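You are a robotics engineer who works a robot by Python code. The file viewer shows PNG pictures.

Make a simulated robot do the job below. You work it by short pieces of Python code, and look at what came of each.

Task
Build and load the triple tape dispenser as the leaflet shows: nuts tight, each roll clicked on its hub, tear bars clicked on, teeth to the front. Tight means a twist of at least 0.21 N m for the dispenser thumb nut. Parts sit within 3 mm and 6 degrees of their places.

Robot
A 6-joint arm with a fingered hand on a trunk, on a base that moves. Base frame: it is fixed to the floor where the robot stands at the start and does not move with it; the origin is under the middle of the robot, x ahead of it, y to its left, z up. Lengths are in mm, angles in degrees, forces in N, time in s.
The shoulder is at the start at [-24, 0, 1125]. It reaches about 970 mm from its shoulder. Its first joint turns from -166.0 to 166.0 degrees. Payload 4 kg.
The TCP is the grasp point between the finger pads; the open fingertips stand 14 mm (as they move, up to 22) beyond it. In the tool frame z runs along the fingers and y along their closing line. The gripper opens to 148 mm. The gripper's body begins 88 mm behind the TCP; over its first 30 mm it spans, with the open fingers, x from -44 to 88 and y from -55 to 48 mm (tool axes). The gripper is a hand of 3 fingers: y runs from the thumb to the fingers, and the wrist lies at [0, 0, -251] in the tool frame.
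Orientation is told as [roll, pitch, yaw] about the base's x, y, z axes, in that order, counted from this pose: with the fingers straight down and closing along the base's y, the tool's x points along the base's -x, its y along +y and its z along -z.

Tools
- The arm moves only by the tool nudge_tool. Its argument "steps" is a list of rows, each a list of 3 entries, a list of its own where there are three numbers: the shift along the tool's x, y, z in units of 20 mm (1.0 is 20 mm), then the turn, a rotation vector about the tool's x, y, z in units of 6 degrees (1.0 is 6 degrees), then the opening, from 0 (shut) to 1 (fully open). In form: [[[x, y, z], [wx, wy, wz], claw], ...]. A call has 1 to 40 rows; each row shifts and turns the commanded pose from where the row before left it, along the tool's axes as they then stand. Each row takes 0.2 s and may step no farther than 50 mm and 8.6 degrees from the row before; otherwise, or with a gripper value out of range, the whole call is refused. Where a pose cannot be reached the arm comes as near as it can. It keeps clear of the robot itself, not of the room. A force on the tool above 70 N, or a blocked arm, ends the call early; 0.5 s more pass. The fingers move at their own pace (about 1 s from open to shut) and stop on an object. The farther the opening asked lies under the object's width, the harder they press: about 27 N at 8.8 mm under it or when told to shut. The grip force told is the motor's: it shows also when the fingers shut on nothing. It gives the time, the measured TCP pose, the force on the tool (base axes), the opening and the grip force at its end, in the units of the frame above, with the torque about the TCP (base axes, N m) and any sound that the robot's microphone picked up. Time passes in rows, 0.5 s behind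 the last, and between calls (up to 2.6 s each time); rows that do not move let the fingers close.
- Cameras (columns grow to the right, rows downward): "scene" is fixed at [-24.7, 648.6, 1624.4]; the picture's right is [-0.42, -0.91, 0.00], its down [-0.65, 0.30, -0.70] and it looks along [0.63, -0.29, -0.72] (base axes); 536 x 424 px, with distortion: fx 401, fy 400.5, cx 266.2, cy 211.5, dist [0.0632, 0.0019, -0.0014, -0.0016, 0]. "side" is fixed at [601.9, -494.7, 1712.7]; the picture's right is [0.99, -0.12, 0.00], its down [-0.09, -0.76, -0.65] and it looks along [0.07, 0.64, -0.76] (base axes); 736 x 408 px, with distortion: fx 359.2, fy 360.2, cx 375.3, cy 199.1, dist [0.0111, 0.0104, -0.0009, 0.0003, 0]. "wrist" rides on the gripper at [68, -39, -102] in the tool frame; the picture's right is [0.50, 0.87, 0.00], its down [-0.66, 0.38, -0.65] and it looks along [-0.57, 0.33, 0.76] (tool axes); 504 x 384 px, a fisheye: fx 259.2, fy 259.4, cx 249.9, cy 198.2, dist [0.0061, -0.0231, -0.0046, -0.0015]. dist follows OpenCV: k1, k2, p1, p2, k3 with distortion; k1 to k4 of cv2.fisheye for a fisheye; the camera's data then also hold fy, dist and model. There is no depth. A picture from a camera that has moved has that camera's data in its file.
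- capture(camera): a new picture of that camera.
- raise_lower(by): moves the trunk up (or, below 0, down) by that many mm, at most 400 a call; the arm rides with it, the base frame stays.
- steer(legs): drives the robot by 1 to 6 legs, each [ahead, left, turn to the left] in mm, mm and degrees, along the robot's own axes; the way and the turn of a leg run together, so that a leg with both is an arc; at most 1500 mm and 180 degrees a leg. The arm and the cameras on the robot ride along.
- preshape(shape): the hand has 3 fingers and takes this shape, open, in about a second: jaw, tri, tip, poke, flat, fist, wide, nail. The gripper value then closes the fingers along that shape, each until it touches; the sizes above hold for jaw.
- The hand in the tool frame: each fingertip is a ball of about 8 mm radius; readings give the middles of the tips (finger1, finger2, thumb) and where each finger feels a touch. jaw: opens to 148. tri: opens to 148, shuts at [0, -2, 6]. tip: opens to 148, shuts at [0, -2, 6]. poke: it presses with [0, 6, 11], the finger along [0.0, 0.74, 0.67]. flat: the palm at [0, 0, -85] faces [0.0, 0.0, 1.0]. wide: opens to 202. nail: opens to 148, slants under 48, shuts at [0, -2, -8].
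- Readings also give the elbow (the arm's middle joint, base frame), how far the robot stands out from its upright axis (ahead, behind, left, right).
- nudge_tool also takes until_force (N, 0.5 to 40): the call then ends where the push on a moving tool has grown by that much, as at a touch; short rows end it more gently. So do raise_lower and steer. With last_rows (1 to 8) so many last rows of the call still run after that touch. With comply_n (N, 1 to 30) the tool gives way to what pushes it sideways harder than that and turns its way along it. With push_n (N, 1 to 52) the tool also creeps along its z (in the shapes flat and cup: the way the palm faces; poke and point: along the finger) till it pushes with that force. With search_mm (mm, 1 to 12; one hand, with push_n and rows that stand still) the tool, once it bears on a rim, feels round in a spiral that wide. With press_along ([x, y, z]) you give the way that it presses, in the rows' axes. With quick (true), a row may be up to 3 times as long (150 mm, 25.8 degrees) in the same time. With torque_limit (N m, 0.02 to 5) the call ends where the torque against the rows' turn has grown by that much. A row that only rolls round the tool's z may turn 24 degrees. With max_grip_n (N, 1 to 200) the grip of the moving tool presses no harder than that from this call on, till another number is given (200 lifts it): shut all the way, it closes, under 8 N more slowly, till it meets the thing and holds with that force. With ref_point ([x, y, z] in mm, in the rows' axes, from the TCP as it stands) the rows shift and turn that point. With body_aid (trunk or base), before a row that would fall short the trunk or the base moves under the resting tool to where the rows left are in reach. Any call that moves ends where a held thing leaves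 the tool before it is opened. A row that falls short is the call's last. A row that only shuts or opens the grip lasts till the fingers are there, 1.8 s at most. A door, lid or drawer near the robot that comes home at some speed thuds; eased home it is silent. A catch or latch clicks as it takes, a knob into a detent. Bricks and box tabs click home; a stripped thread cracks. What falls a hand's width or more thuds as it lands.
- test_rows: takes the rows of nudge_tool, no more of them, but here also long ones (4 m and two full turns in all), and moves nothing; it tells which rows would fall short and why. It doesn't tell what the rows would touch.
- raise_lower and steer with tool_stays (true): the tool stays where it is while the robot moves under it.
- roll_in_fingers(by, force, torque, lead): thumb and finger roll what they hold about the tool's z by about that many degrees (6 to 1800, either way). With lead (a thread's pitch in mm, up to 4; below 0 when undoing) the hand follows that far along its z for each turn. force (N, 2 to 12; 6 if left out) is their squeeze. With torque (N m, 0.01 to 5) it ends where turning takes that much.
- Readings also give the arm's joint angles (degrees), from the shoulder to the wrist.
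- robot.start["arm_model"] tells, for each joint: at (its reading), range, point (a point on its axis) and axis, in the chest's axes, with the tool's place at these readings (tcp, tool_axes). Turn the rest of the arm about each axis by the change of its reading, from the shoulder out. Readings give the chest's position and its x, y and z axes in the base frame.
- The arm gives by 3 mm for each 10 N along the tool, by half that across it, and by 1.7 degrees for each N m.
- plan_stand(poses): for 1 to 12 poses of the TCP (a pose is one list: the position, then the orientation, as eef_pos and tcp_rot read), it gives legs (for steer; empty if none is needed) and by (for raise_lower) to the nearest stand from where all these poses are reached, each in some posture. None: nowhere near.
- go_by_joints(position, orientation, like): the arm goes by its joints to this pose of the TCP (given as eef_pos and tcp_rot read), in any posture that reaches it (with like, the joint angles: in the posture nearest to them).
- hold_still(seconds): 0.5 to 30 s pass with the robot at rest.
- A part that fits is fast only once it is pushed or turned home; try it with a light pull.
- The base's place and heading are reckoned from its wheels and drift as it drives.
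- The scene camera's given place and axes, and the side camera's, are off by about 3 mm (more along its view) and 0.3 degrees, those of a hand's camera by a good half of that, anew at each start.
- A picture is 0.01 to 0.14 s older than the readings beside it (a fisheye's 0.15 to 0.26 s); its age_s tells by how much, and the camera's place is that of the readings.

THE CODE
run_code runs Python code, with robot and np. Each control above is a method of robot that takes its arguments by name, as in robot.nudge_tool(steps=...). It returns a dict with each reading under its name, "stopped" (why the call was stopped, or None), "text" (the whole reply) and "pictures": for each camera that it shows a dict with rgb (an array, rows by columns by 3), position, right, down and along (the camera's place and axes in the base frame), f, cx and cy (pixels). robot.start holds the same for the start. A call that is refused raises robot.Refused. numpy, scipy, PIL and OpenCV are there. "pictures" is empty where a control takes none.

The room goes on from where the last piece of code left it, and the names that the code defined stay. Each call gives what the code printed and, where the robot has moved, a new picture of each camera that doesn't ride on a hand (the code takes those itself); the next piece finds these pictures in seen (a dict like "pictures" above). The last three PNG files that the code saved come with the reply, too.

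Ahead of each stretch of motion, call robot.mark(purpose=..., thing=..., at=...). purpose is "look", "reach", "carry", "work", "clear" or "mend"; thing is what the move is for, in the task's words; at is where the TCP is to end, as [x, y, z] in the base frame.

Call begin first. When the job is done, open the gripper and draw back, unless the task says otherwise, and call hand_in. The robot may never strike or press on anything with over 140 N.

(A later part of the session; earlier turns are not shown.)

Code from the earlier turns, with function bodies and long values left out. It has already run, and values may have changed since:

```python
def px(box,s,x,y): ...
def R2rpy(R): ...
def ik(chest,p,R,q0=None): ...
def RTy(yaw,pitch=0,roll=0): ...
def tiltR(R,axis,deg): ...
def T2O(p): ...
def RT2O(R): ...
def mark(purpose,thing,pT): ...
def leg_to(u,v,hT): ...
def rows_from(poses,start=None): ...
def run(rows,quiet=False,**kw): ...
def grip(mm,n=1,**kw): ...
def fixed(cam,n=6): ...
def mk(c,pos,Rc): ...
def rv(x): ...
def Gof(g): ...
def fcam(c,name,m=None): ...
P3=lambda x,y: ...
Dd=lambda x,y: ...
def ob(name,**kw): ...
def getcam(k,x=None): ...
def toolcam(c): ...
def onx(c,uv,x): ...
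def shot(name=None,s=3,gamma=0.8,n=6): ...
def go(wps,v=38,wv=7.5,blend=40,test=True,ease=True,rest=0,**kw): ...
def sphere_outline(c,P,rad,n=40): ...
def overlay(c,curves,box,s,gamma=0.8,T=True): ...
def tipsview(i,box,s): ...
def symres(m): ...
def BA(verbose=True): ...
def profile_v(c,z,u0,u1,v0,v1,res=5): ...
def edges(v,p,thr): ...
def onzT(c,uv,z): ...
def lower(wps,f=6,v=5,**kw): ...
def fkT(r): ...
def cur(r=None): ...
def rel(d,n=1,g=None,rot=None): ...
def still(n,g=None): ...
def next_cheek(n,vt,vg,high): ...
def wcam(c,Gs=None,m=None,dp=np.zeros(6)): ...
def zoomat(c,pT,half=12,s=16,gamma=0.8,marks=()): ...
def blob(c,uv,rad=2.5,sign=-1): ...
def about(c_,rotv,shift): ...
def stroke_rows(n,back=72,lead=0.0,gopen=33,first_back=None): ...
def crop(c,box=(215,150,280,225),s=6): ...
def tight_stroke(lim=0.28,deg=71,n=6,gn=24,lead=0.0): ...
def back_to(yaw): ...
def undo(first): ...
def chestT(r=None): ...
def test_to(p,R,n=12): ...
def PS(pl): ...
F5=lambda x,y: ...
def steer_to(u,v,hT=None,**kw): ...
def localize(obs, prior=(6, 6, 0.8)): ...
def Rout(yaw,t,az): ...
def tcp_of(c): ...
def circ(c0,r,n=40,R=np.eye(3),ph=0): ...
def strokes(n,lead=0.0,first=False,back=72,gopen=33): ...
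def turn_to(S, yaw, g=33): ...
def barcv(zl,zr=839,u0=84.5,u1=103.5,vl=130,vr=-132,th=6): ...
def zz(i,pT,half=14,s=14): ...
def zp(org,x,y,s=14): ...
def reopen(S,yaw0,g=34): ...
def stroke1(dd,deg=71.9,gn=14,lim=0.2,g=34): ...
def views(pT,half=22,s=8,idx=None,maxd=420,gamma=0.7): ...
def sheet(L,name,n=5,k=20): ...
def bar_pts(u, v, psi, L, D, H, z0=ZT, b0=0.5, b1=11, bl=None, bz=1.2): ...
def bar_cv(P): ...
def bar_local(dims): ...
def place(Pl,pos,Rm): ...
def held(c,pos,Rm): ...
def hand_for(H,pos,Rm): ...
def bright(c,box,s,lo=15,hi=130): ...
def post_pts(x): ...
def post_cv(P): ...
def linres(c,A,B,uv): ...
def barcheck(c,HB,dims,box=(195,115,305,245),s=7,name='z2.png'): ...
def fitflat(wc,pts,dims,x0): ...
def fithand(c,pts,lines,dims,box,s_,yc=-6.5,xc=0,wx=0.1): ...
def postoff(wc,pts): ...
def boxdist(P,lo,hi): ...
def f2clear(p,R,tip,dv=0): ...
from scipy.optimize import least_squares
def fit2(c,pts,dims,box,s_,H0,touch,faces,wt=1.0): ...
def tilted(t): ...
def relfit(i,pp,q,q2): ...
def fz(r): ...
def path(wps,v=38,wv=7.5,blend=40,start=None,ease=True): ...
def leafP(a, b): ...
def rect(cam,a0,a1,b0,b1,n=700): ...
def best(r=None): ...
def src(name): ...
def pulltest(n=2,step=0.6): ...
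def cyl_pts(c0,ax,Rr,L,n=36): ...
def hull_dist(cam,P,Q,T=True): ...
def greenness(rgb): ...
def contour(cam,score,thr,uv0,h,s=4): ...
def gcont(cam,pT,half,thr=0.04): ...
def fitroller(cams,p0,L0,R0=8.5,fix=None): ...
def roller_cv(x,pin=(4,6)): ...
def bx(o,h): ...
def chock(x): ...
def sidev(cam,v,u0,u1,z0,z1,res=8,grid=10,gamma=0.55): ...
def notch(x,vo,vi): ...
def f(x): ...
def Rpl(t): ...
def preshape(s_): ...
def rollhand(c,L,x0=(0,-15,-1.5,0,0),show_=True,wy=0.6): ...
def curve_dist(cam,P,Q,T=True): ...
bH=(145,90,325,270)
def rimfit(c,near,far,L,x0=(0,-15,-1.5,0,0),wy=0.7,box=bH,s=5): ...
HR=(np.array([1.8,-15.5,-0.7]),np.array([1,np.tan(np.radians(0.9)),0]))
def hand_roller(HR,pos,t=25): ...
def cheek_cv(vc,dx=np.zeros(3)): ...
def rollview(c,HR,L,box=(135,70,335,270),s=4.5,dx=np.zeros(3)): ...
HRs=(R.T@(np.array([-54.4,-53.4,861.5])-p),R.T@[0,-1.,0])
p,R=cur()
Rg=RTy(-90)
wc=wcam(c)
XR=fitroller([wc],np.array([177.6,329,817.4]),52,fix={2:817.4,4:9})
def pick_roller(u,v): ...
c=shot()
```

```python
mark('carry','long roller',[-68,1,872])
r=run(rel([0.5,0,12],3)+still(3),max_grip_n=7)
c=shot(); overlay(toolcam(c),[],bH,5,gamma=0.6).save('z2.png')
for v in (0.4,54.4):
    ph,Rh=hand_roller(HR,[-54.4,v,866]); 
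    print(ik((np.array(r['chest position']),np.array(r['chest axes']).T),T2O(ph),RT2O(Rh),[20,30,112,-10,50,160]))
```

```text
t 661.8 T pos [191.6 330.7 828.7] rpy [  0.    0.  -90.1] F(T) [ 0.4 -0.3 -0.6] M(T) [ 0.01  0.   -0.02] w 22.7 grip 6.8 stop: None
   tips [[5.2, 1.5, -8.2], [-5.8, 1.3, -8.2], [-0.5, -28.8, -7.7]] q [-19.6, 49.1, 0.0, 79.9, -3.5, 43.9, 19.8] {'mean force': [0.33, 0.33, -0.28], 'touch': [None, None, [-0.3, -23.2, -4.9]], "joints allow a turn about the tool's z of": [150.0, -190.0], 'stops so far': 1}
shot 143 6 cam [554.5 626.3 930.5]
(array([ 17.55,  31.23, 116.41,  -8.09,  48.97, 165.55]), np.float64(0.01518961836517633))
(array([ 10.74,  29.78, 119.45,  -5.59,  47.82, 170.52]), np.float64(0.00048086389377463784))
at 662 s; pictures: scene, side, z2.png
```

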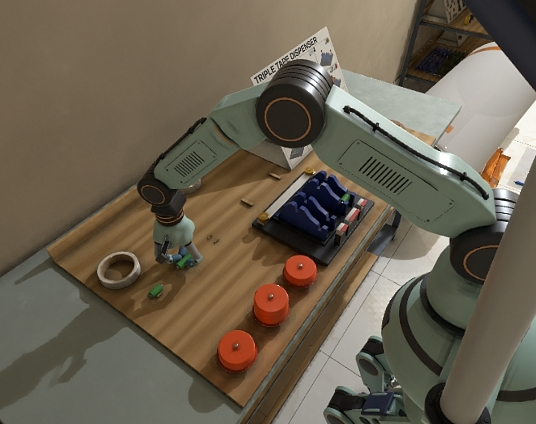

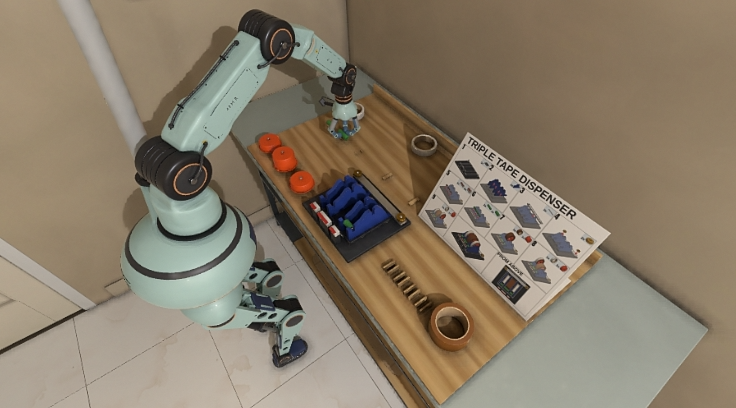

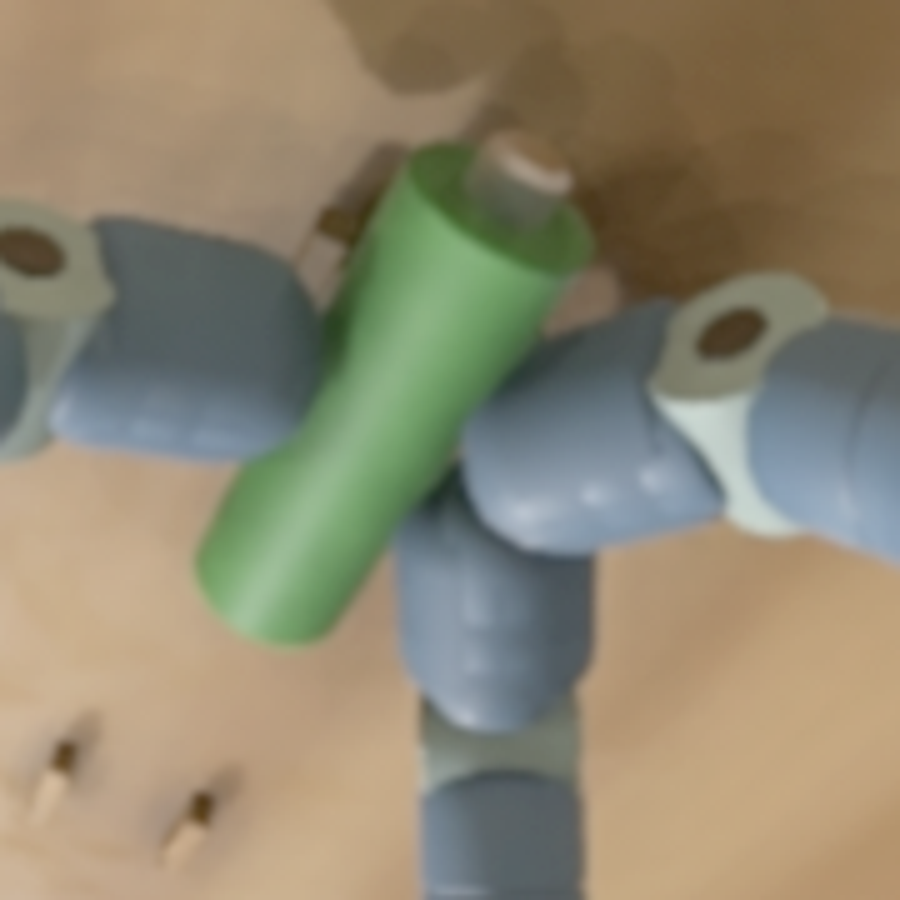

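```python
print([j['range'] for j in robot.start['arm_model']['joints']] if 'joints' in robot.start['arm_model'] else robot.start['arm_model'])
near=[(409,165),(416,188),(445,218),(485,248),(525,267),(560,275),(592,252),(440,145)]
far=[(195,568),(205,598),(235,628),(270,644),(305,645)]
HRL,im=rimfit(c,near,far,52,x0=(0,-15.3,-1,0,0)); im.save('z3.png')
```

```text
{'at': [-6.9, 9.47, 0.0, 99.78, -1.02, 63.19, -82.69], 'range': [[-164.0, 164.0], [-84.0, 118.0], [0.0, 0.0], [2.0, 147.0], [-164.0, 164.0], [-115.0, 115.0], [-172.0, 172.0]], 'point': [[30.0, 0.0, -167.5], [30.0, 0.0, 0.0], [48.4, 2.2, 110.8], [128.4, 11.9, 363.0], [244.5, 26.0, 362.5], [464.8, 52.6, 285.0], [474.0, 52.6, 215.6]], 'axis': [[0.0, 0.0, -1.0], [-0.1201, 0.9928, 0.0], [0.0, 0.0, 0.0], [-0.1201, 0.9928, 0.0], [0.9372, 0.1134, -0.3297], [-0.1259, 0.9919, -0.0168], [0.1325, 0.0, -0.9912]], 'slides': [False, False, False, False, False, False, False], 'tcp': [498.0, 52.6, 36.5], 'tool_axes': [[-0.9912, 0.0001, -0.1325], [0.0001, 1.0, 0.0], [0.1325, 0.0, -0.9912]]}
in hand [ -2.3 -15.5  -0.4  -0.1  -1.3] 0.44
at 662 s; pictures: z3.png
```

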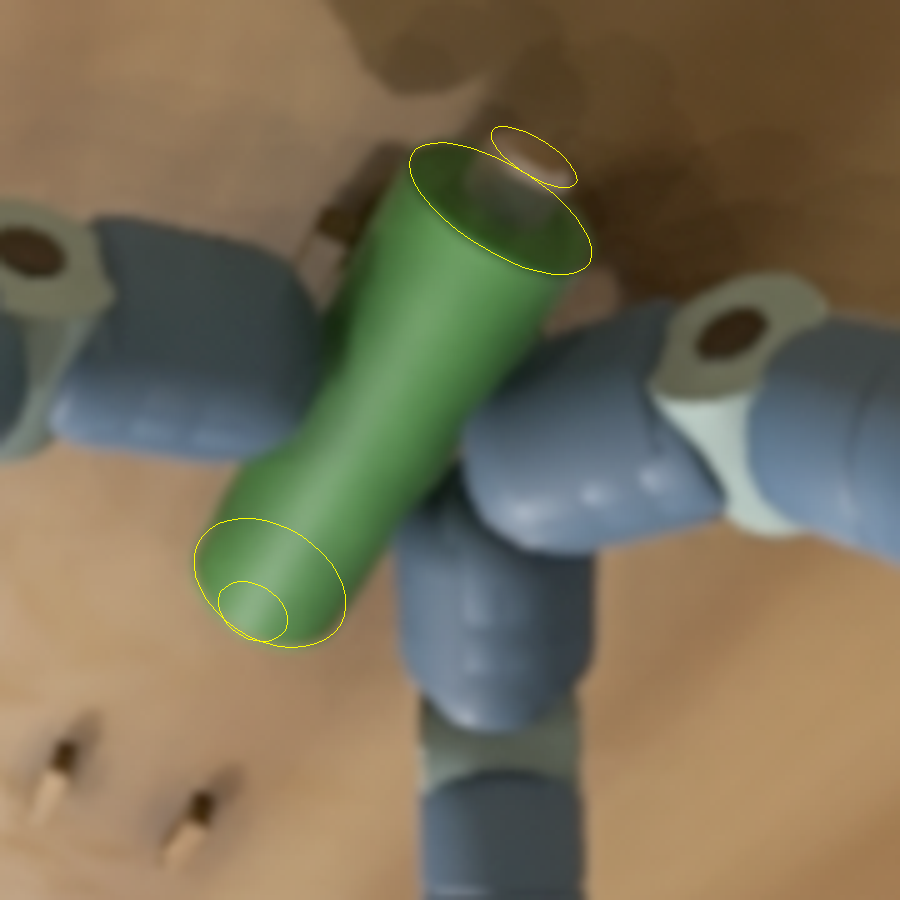

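```python
HRL=(np.array([-2.6,-15.4,-0.2]),np.array([1,0,-0.012]))
p,R=cur()
ph,Rh=hand_roller(HRL,[-54.5,0.6,887])
print(ph,R2rpy(Rh))
r=go([(p+[0,0,40],R,None),([120,230,930],RTy(-145),None),([10,70,955],tiltR(RTy(-225),[0,1,0],12),None),(ph+[0,0,48],Rh,None),(ph,Rh,None)],v=28,wv=8.2,blend=18,rest=3)
c=shot(); rollview(c,HRL,52)
```

```text
[-68.55  -2.   893.3 ] [25.   -0.62 89.71]
t 667.9 T pos [-68.9  -2.1 891.9] rpy [24.9 -0.7 89.8] F(T) [-0.1 -0.  -0.1] M(T) [ 0.02 -0.    0.01] w 22.7 grip 6.8 stop: None
   tips [[4.5, 0.1, -7.6], [-5.8, 1.3, -8.2], [-0.5, -28.8, -7.7]] q [18.5, 28.6, 0.0, 116.3, -7.3, 51.7, 164.6] {'mean force': [-0.04, 0.14, -0.22], 'touch': [None, None, [-0.3, -23.5, -5.0]], "joints allow a turn about the tool's z of": [0.0, -330.0], 'stops so far': 1}
shot 144 6 cam [665.4 147.9 968.9]
roller T [-54.8   0.3 886.1] [ 0. -1.  0.]
at 668 s; pictures: scene, side, z2.png
```

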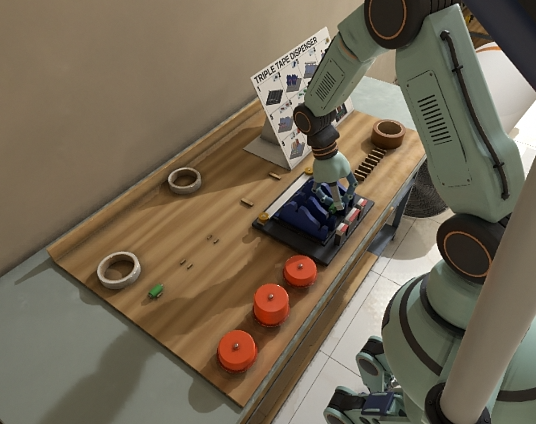

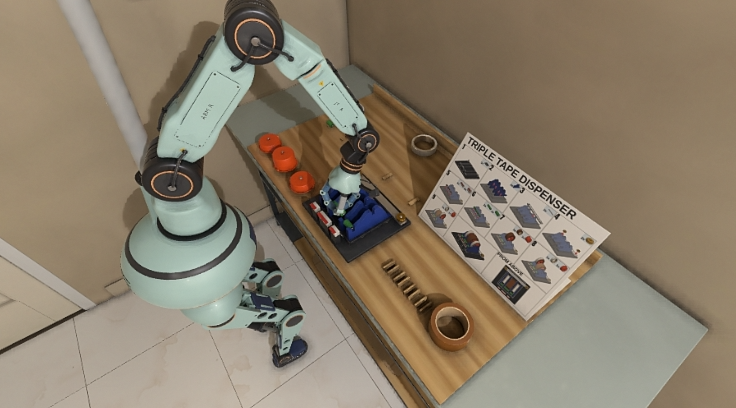

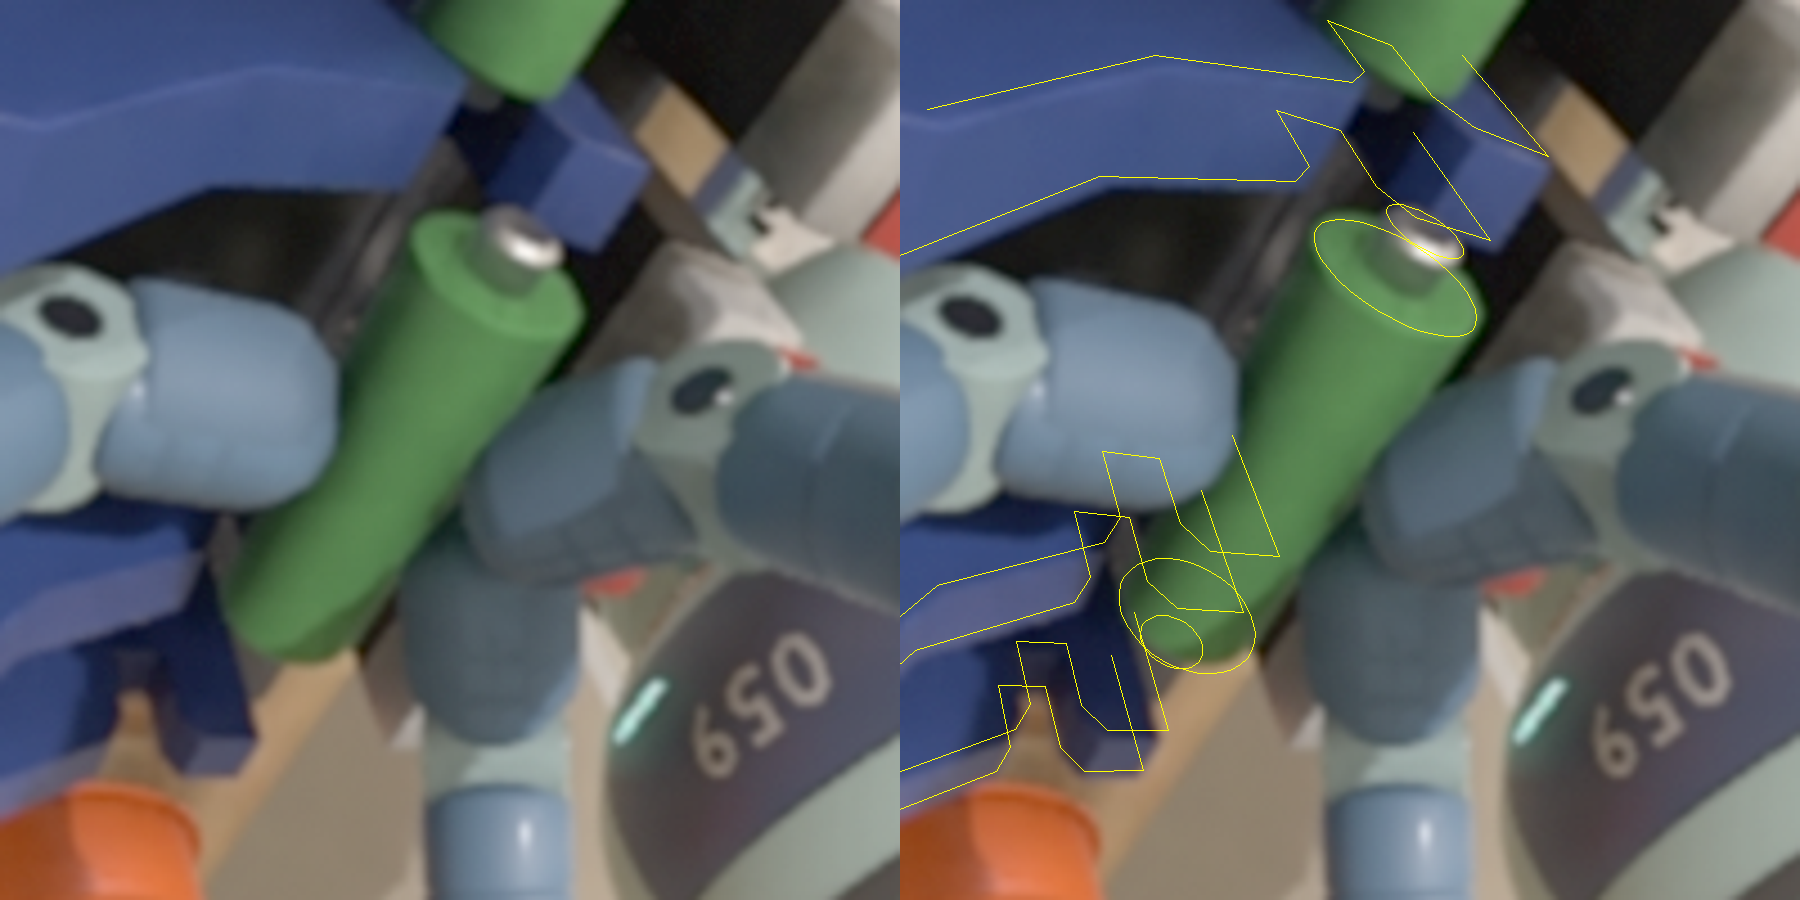

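```python
bV=(135,70,335,270)
near=[(411,235),(424,265),(458,300),(505,327),(545,338),(575,330),(583,305),(445,212)]
far=[(224,610),(240,640),(270,657),(305,661),(335,649)]
def rimfit2(c,near,far,L,x0,box=bV,s=4.5):
    tc=toolcam(c);N=np.array([px(box,s,*q) for q in near]);Fq=np.array([px(box,s,*q) for q in far])
    def mod(x): ax=np.array([1,np.tan(np.radians(x[3])),np.tan(np.radians(x[4]))]);return ax/np.linalg.norm(ax)
    def f(x):
        r0,r1=cyl_pts(x[:3],mod(x),9.1,L,72)
        return np.r_[curve_dist(tc,r1,N,False),curve_dist(tc,r0,Fq,False),(x[1]-x0[1])*0.7,(x[2]-x0[2])*0.7,(x[0]-x0[0])*0.5]
    s_=least_squares(f,np.array(x0,float));x=s_.x;print('in hand',x.round(1),np.abs(s_.fun).max().round(2))
    return (x[:3].copy(),mod(x))
H2=rimfit2(c,near,far,52,(-2.4,-15.4,-0.3,0,0))
rollview(c,H2,52)
```

```text
in hand [ -1.3 -16.2  -0.7   0.8  -3.7] 1.06
roller T [-53.9  -1.  886.2] [ 0.01 -1.    0.05]
at 668 s; pictures: z2.png
```

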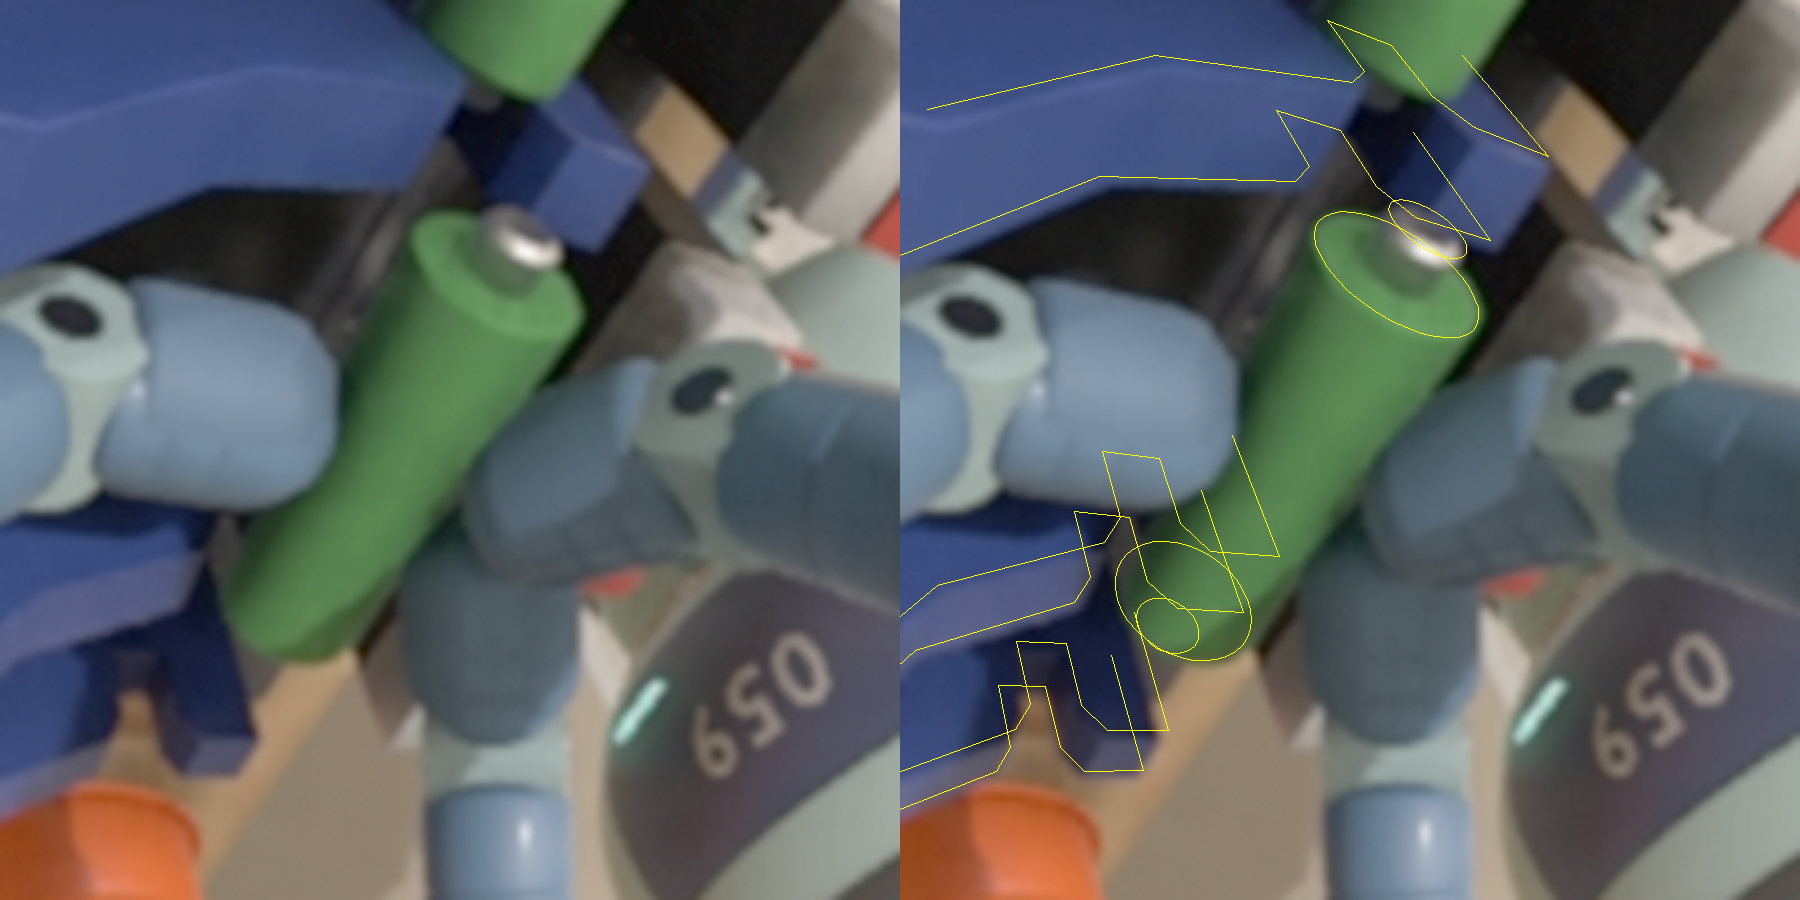

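```python
HRL=(H2[0]+[-0.6,0.3,0.5],H2[1])
p,R=cur()
ph,Rh=hand_roller(HRL,[-54.5,1.0,884.5]); print(ph,R2rpy(Rh))
r=go([(ph,Rh,None)],v=2,wv=1.5,rest=1); p,R=cur(); cen=p+R@HRL[0]; print(cen)
e=(np.array([-54.5,1.0,0])-cen)*[1,1,0]
r=run(rel(e*0.7+[0,0,-2],1)+rel([0,0,862-cen[2]+2],7),until_force=2.5)
r=run(still(2),quiet=True); print(fz(r))
c=shot(); rollview(c,HRL,52)
```

```text
[-69.08  -1.13 890.88] [25.03 -3.65 89.14]
t 669.0 T pos [-67.8  -1.3 892.9] rpy [25.  -3.7 88.9] F(T) [-1.   0.1 -1.1] M(T) [-0.01 -0.03  0.01] w 22.7 grip 7.3 stop: None
   tips [[4.5, 0.1, -7.6], [-5.8, 1.3, -8.2], [-0.5, -28.8, -7.7]] q [19.9, 29.2, 0.0, 115.1, -4.0, 53.2, 160.8] {'touch': [None, None, [0.8, -23.5, -5.1]], "joints allow a turn about the tool's z of": [10.0, -330.0], 'stops so far': 1}
[-53.21   0.8  886.5 ]
t 670.9 T pos [-69.3  -1.1 877.6] rpy [25.  -3.7 88.9] F(T) [-1.2 -0.2  0.6] M(T) [-0.   -0.02  0.  ] w 22.7 grip 7.0 stop: stopped in row 7: the force on the tool changed by as much as was asked; the commanded pose now lies on the row's line, as far along as the tool got
   tips [[4.5, 0.1, -7.6], [-5.8, 1.3, -8.2], [-0.5, -28.8, -7.7]] q [19.9, 31.1, 0.0, 115.3, -4.1, 51.1, 160.9] {'touch': [None, None, [0.0, -22.5, -6.1]], "joints allow a turn about the tool's z of": [10.0, -330.0], 'stops so far': 1, 'stopped in row 7': "the force on the tool changed by as much as was asked; the commanded pose now lies on the row's line, as far along as the tool got"}
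[-0.6 -0.4  0.4]
shot 145 6 cam [666.  144.  947.1]
roller T [-54.7   0.8 870.9] [-0. -1. -0.]
at 671 s; pictures: scene, side, z2.png
```

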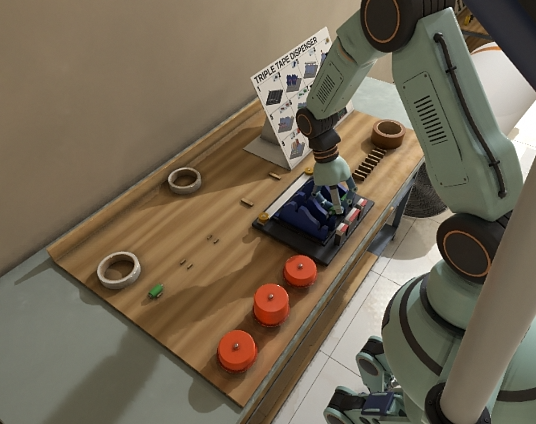

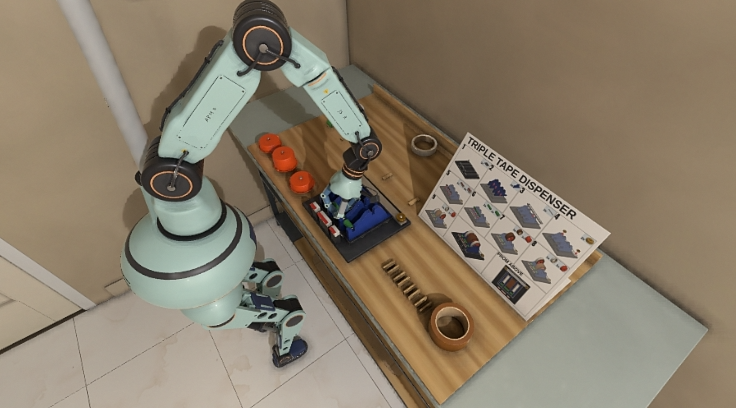

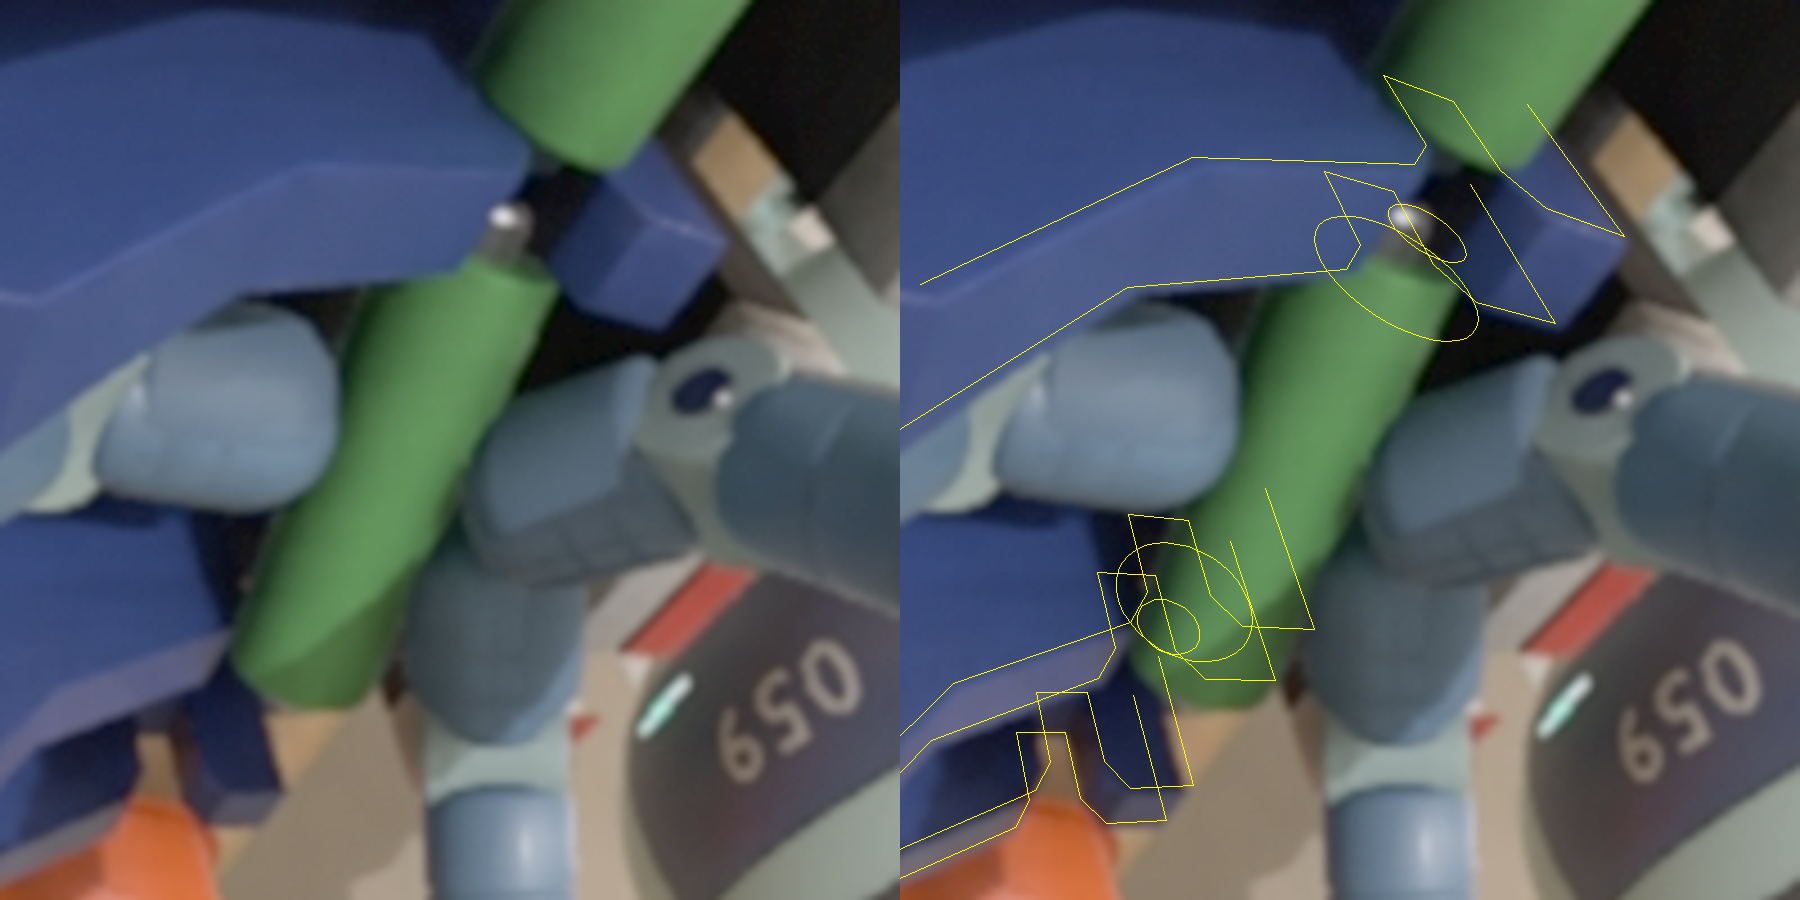

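```python
near=[(470,261),(510,274),(553,286)]
far=[(231,655),(245,680),(275,700),(315,710),(350,705),(380,680)]
tc=toolcam(c);N=np.array([px(bV,4.5,*q) for q in near]);Fq=np.array([px(bV,4.5,*q) for q in far]);Sd=np.array([px(bV,4.5,*q) for q in [(548,305),(525,355),(368,292),(345,345),(270,548),(400,625)]])
def mod(x): ax=np.array([1,np.tan(np.radians(x[3])),np.tan(np.radians(x[4]))]);return ax/np.linalg.norm(ax)
def f(x):
    r0,r1=cyl_pts(x[:3],mod(x),9.1,52,72)
    return np.r_[curve_dist(tc,r1,N,False),curve_dist(tc,r0,Fq,False),hull_dist(tc,np.vstack([r0,r1]),Sd,False),(x[1]+15.8)*1,(x[2]+0.5)*0.7,(x[0]+1.9)*0.4]
s_=least_squares(f,[-2,-15.8,-0.5,0,10]);x=s_.x;print(x.round(1),s_.fun.round(1))
H3=(x[:3].copy(),mod(x)); rollview(c,H3,52)
p,R=cur(); cen=p+R@H3[0]; a=R@H3[1]; print('right end',(cen+26*a).round(1),'left end',(cen-26*a).round(1))
```

```text
[ -2.8 -14.9  -0.7  -5.2  15.5] [ 0.2 -0.3 -0.1  0.1  0.9  0.9  0.1 -1.2  1.1 -0.2 -0.3 -0.9 -0.4 -1.1 -1.1  0.9 -0.1 -0.4]
roller T [-55.4   1.6 871.7] [-0.05 -0.94 -0.34]
right end [-56.7 -22.7 863.4] left end [-54.1  26.2 881. ]
at 671 s; pictures: z2.png
```

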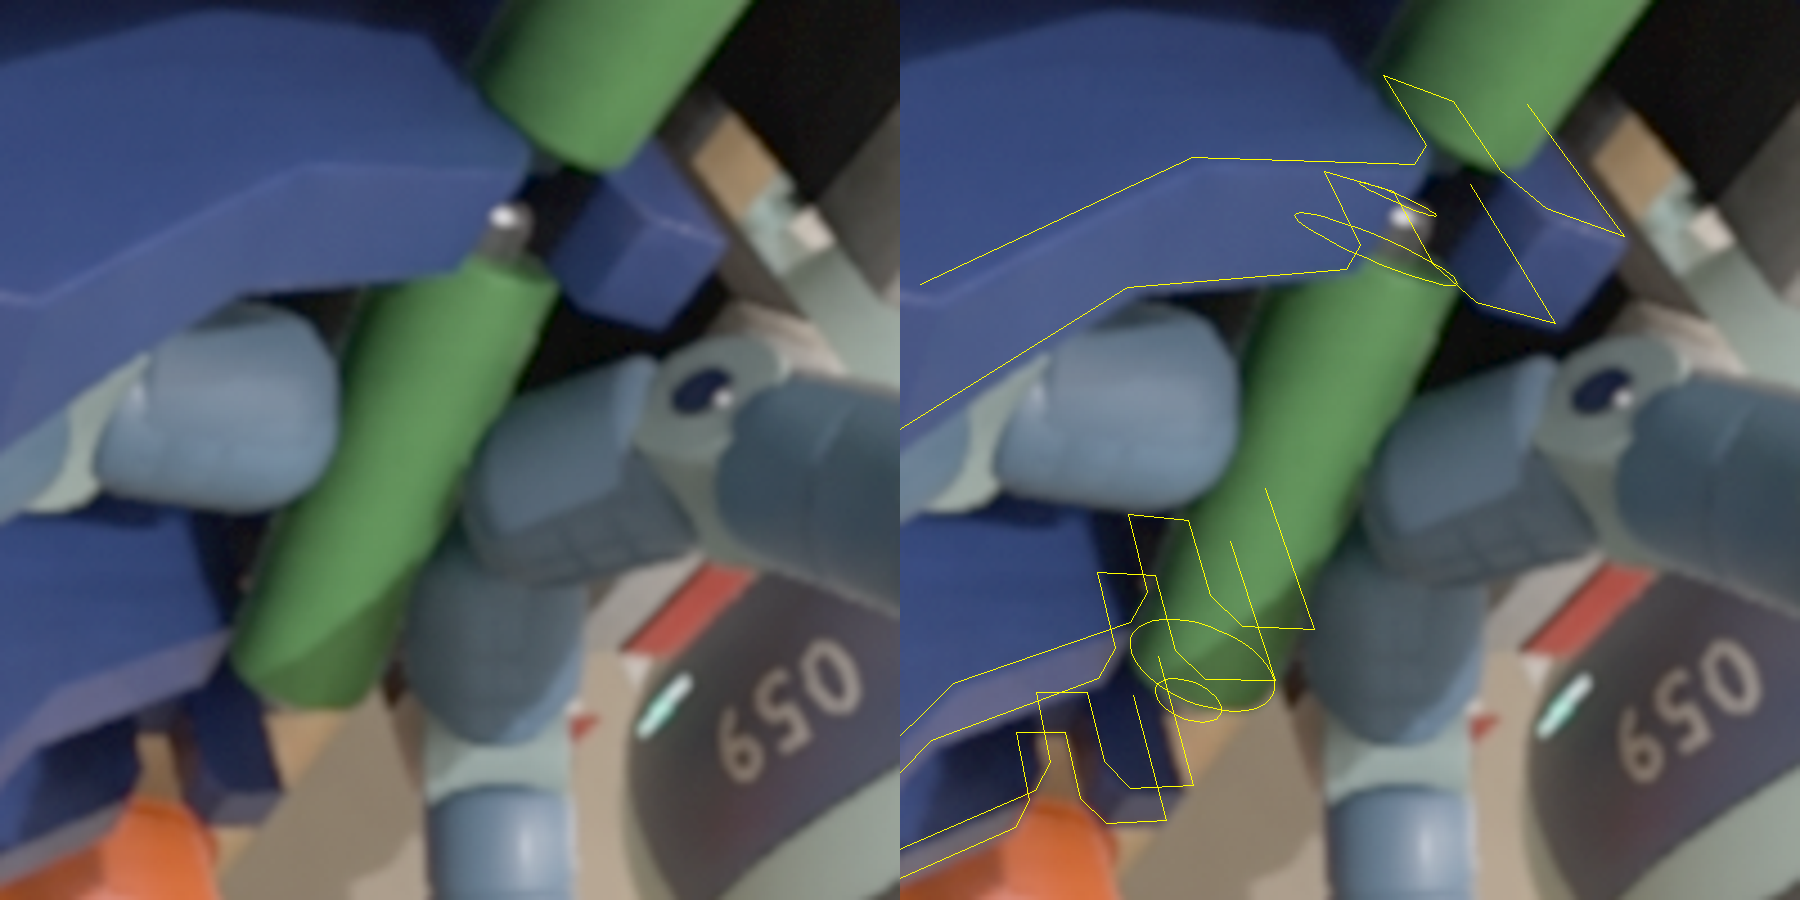

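```python
mark('mend','long roller',p+[0,-1.5,-8])
down=[float(x) for x in R.T@[0,0,-1]]
r=run(rel([0.4,-1.8,0],3)+still(8),push_n=2.5,press_along=down,max_grip_n=6)
c=shot(); rollview(c,HRL,52)
```

```text
t 673.8 T pos [-68.9  -1.7 876.3] rpy [25.  -3.7 89. ] F(T) [-0.5  0.7  2.1] M(T) [ 0.03 -0.02  0.04] w 22.8 grip 6.0 stop: None
   tips [[4.5, 0.8, -8.7], [-5.8, 1.3, -8.2], [-0.5, -28.8, -7.7]] q [20.0, 31.4, 0.0, 115.1, -4.1, 51.0, 160.8] {'mean force': [-1.25, 0.08, 2.12], 'touch': [None, None, [-0.2, -22.9, -5.1]], "joints allow a turn about the tool's z of": [10.0, -330.0], 'stops so far': 1}
shot 146 6 cam [667.5 143.4 947.3]
roller T [-54.2   0.1 869.9] [-0. -1. -0.]
at 674 s; pictures: scene, side, z2.png
```

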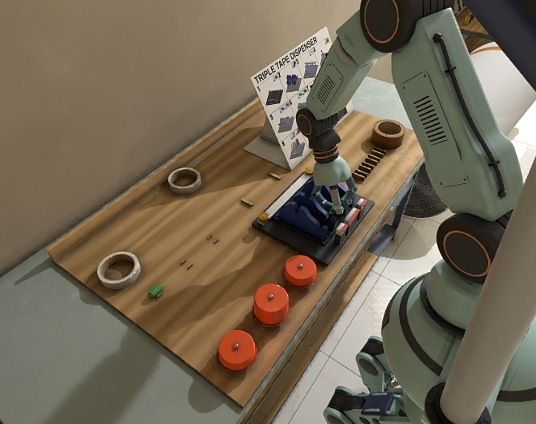

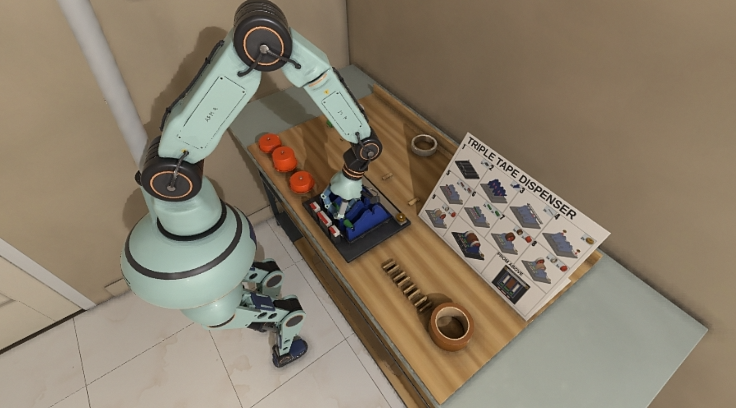

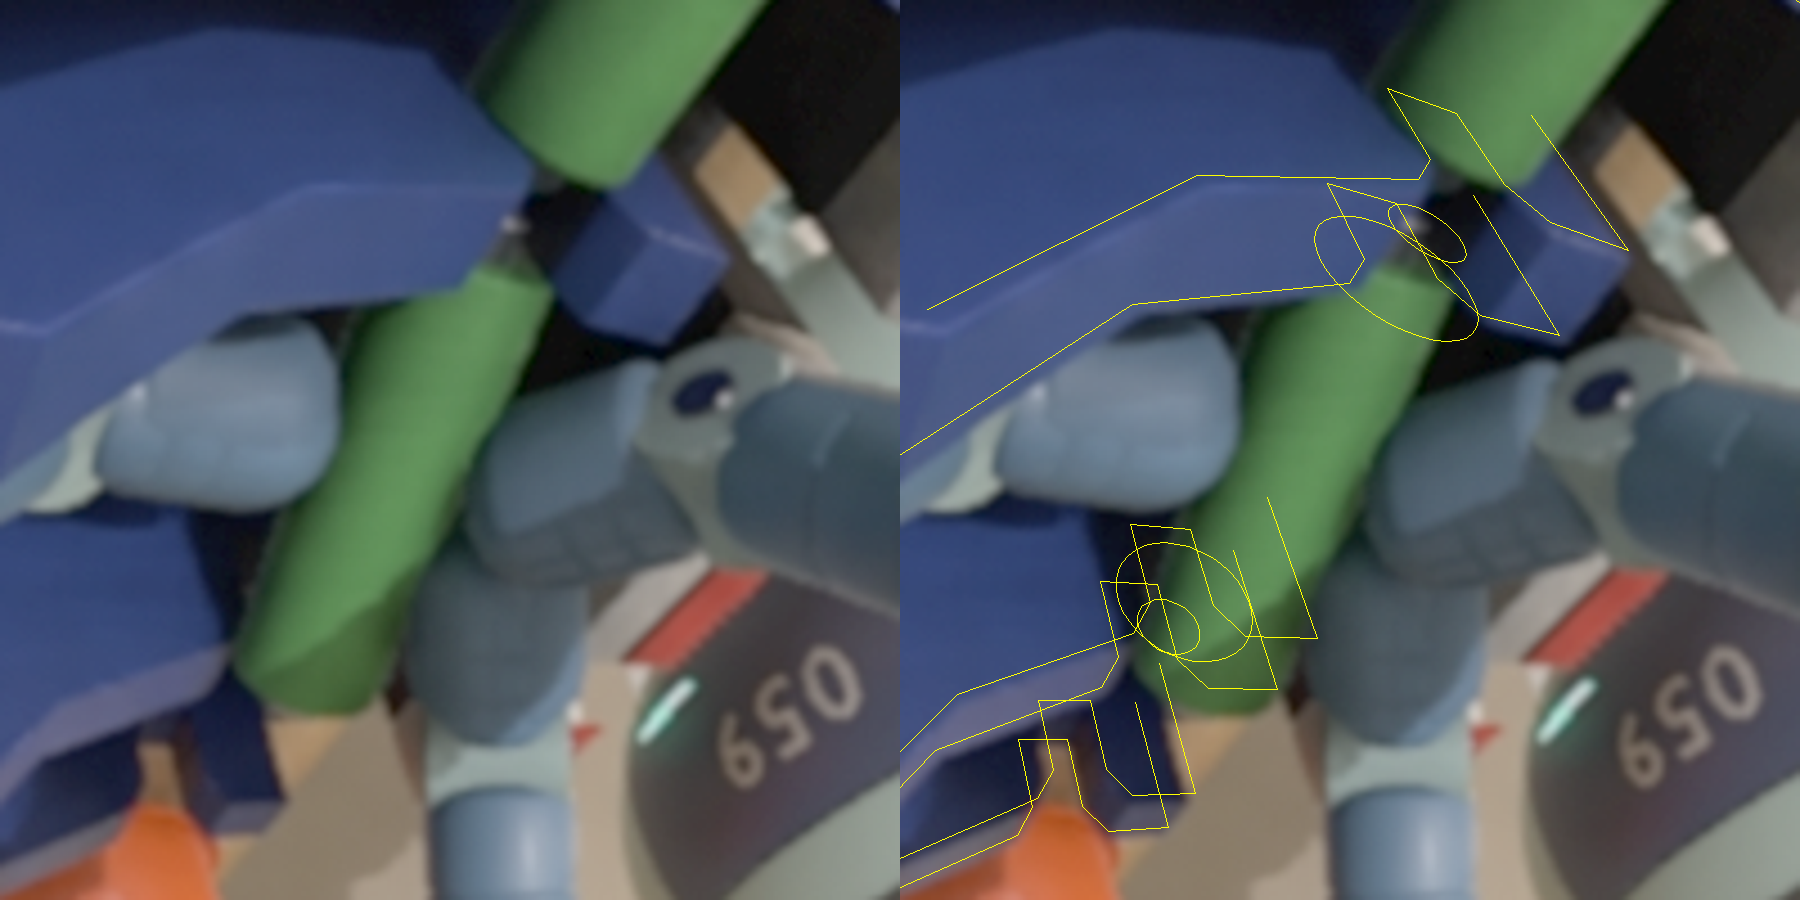

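```python
r=run(rel([-0.3,-2.0,0],3)+still(8),push_n=2.0,press_along=down)
c=shot(); rollview(c,HRL,52)
```

```text
t 676.2 T pos [-68.6  -3.7 876.1] rpy [25.  -3.7 89. ] F(T) [0.6 1.6 1.4] M(T) [ 0.04 -0.02  0.05] w 22.8 grip 5.2 stop: None
   tips [[4.5, 0.8, -8.7], [-5.8, 1.3, -8.2], [-0.5, -28.8, -7.7]] q [20.2, 31.4, 0.0, 115.0, -4.2, 51.0, 160.7] {'mean force': [-0.48, 1.66, 1.73], 'touch': [None, None, [-0.1, -22.5, -5.0]], "joints allow a turn about the tool's z of": [10.0, -330.0], 'stops so far': 1}
shot 147 6 cam [667.6 142.3 946.5]
roller T [-54.1  -1.7 869.5] [-0. -1.  0.]
at 676 s; pictures: scene, side, z2.png
```

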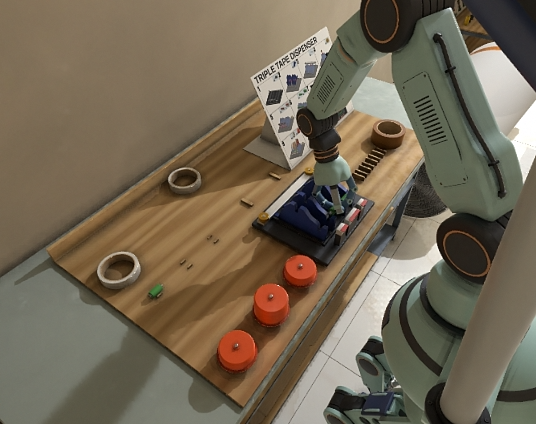

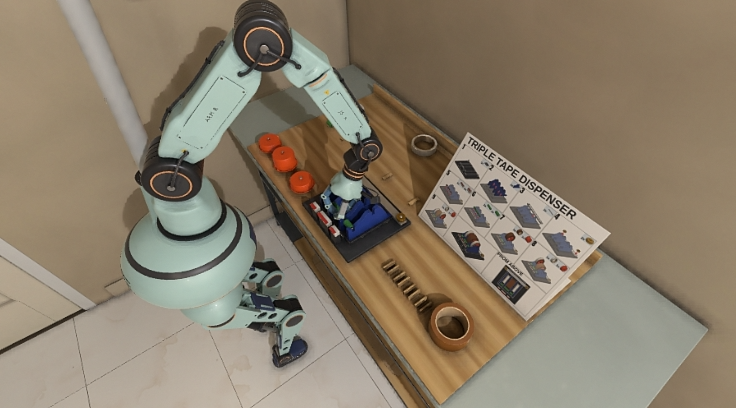

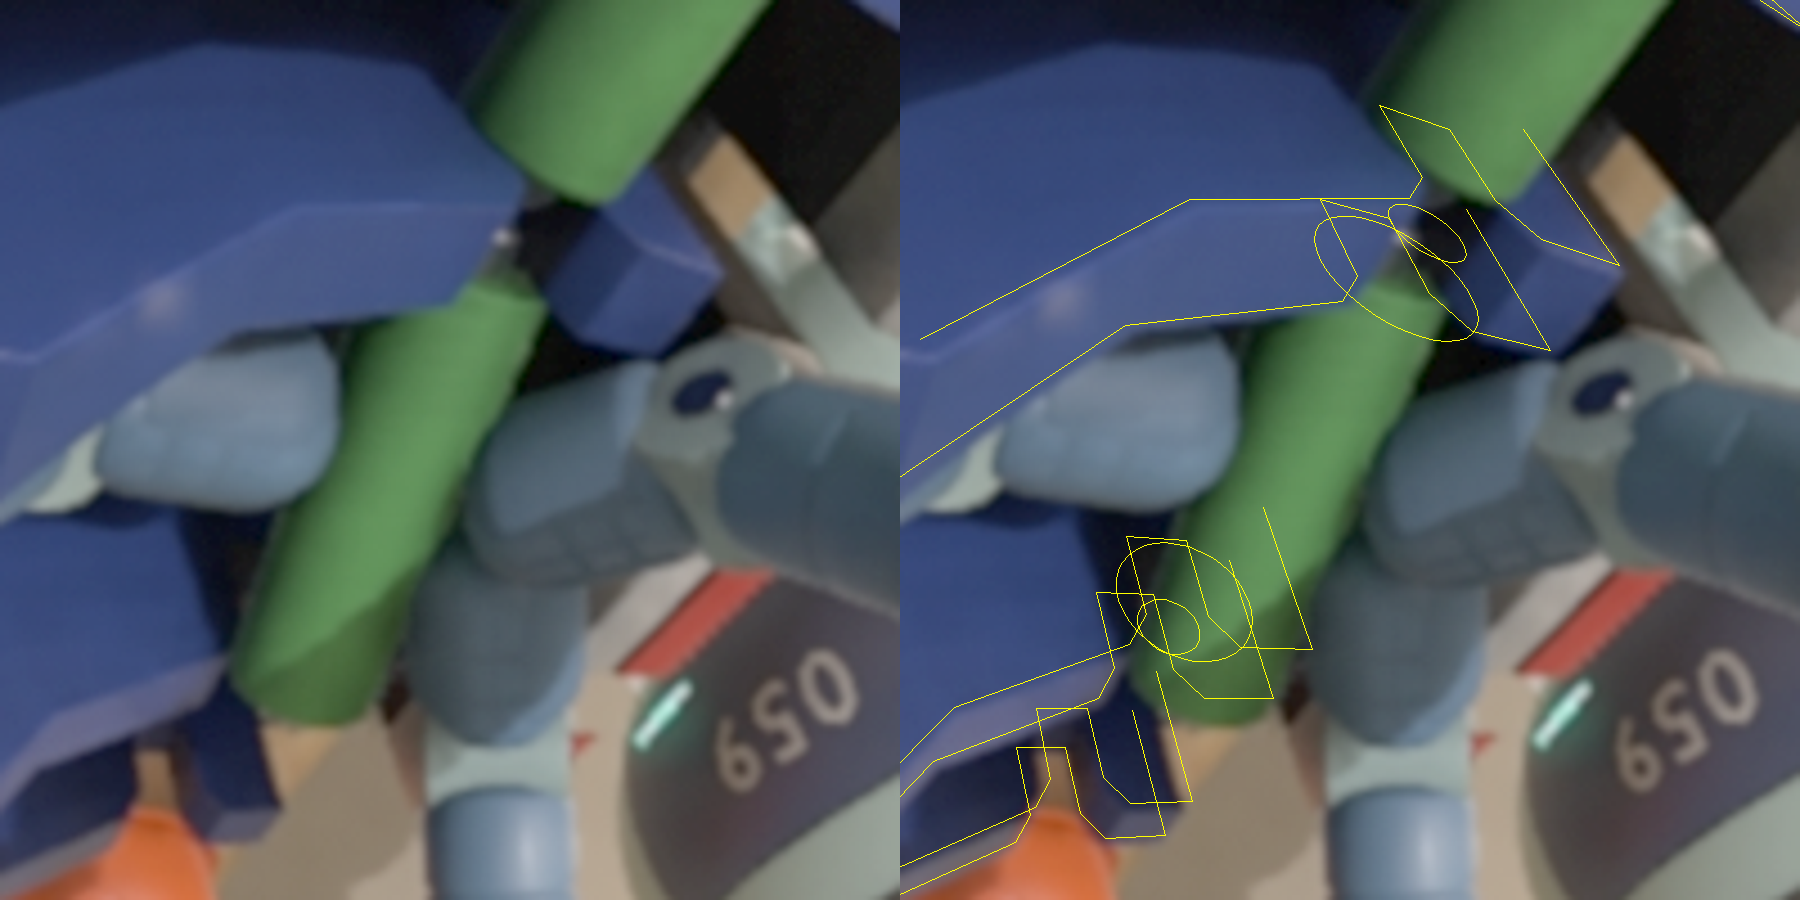

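```python
p,R=cur()
mark('mend','long roller',p+[0,-5,10])
r=run(rel([0,1.5,8],2)+rel([0,0,15],3)+rel([0,-7,0],2),max_grip_n=7,quiet=True)
print(cur()[0])
r=run(rel([0,0,-13.5],6),until_force=4)
r=run(still(2),quiet=True); print(fz(r))
c=shot(); rollview(c,(np.array([-3.5,-15.4,-0.5]),np.array([1,0,-0.06])),52)
```

```text
[-69.6   -9.53 898.88]
t 679.7 T pos [-69.  -10.2 887.6] rpy [25.  -3.7 88.9] F(T) [ 0.2  0.2 -0.5] M(T) [0.03 0.01 0.  ] w 22.8 grip 7.4 stop: stopped in row 6: the held thing left the tool; the commanded pose is now the measured one
   tips [[4.4, -0.5, -8.8], [-6.6, 1.1, -8.6], [-0.5, -28.8, -7.7]] q [21.0, 30.1, 0.0, 114.7, -4.4, 52.6, 160.0] {"joints allow a turn about the tool's z of": [10.0, -330.0], 'stops so far': 1, 'stopped in row 6': 'the held thing left the tool; the commanded pose is now the measured one'}
[0.3 0.2 0.1]
shot 148 6 cam [670.6 136.5 957.5]
roller T [-54.7  -6.6 881.5] [ 0.01 -1.   -0.01]
at 683 s; pictures: scene, side, z2.png
```

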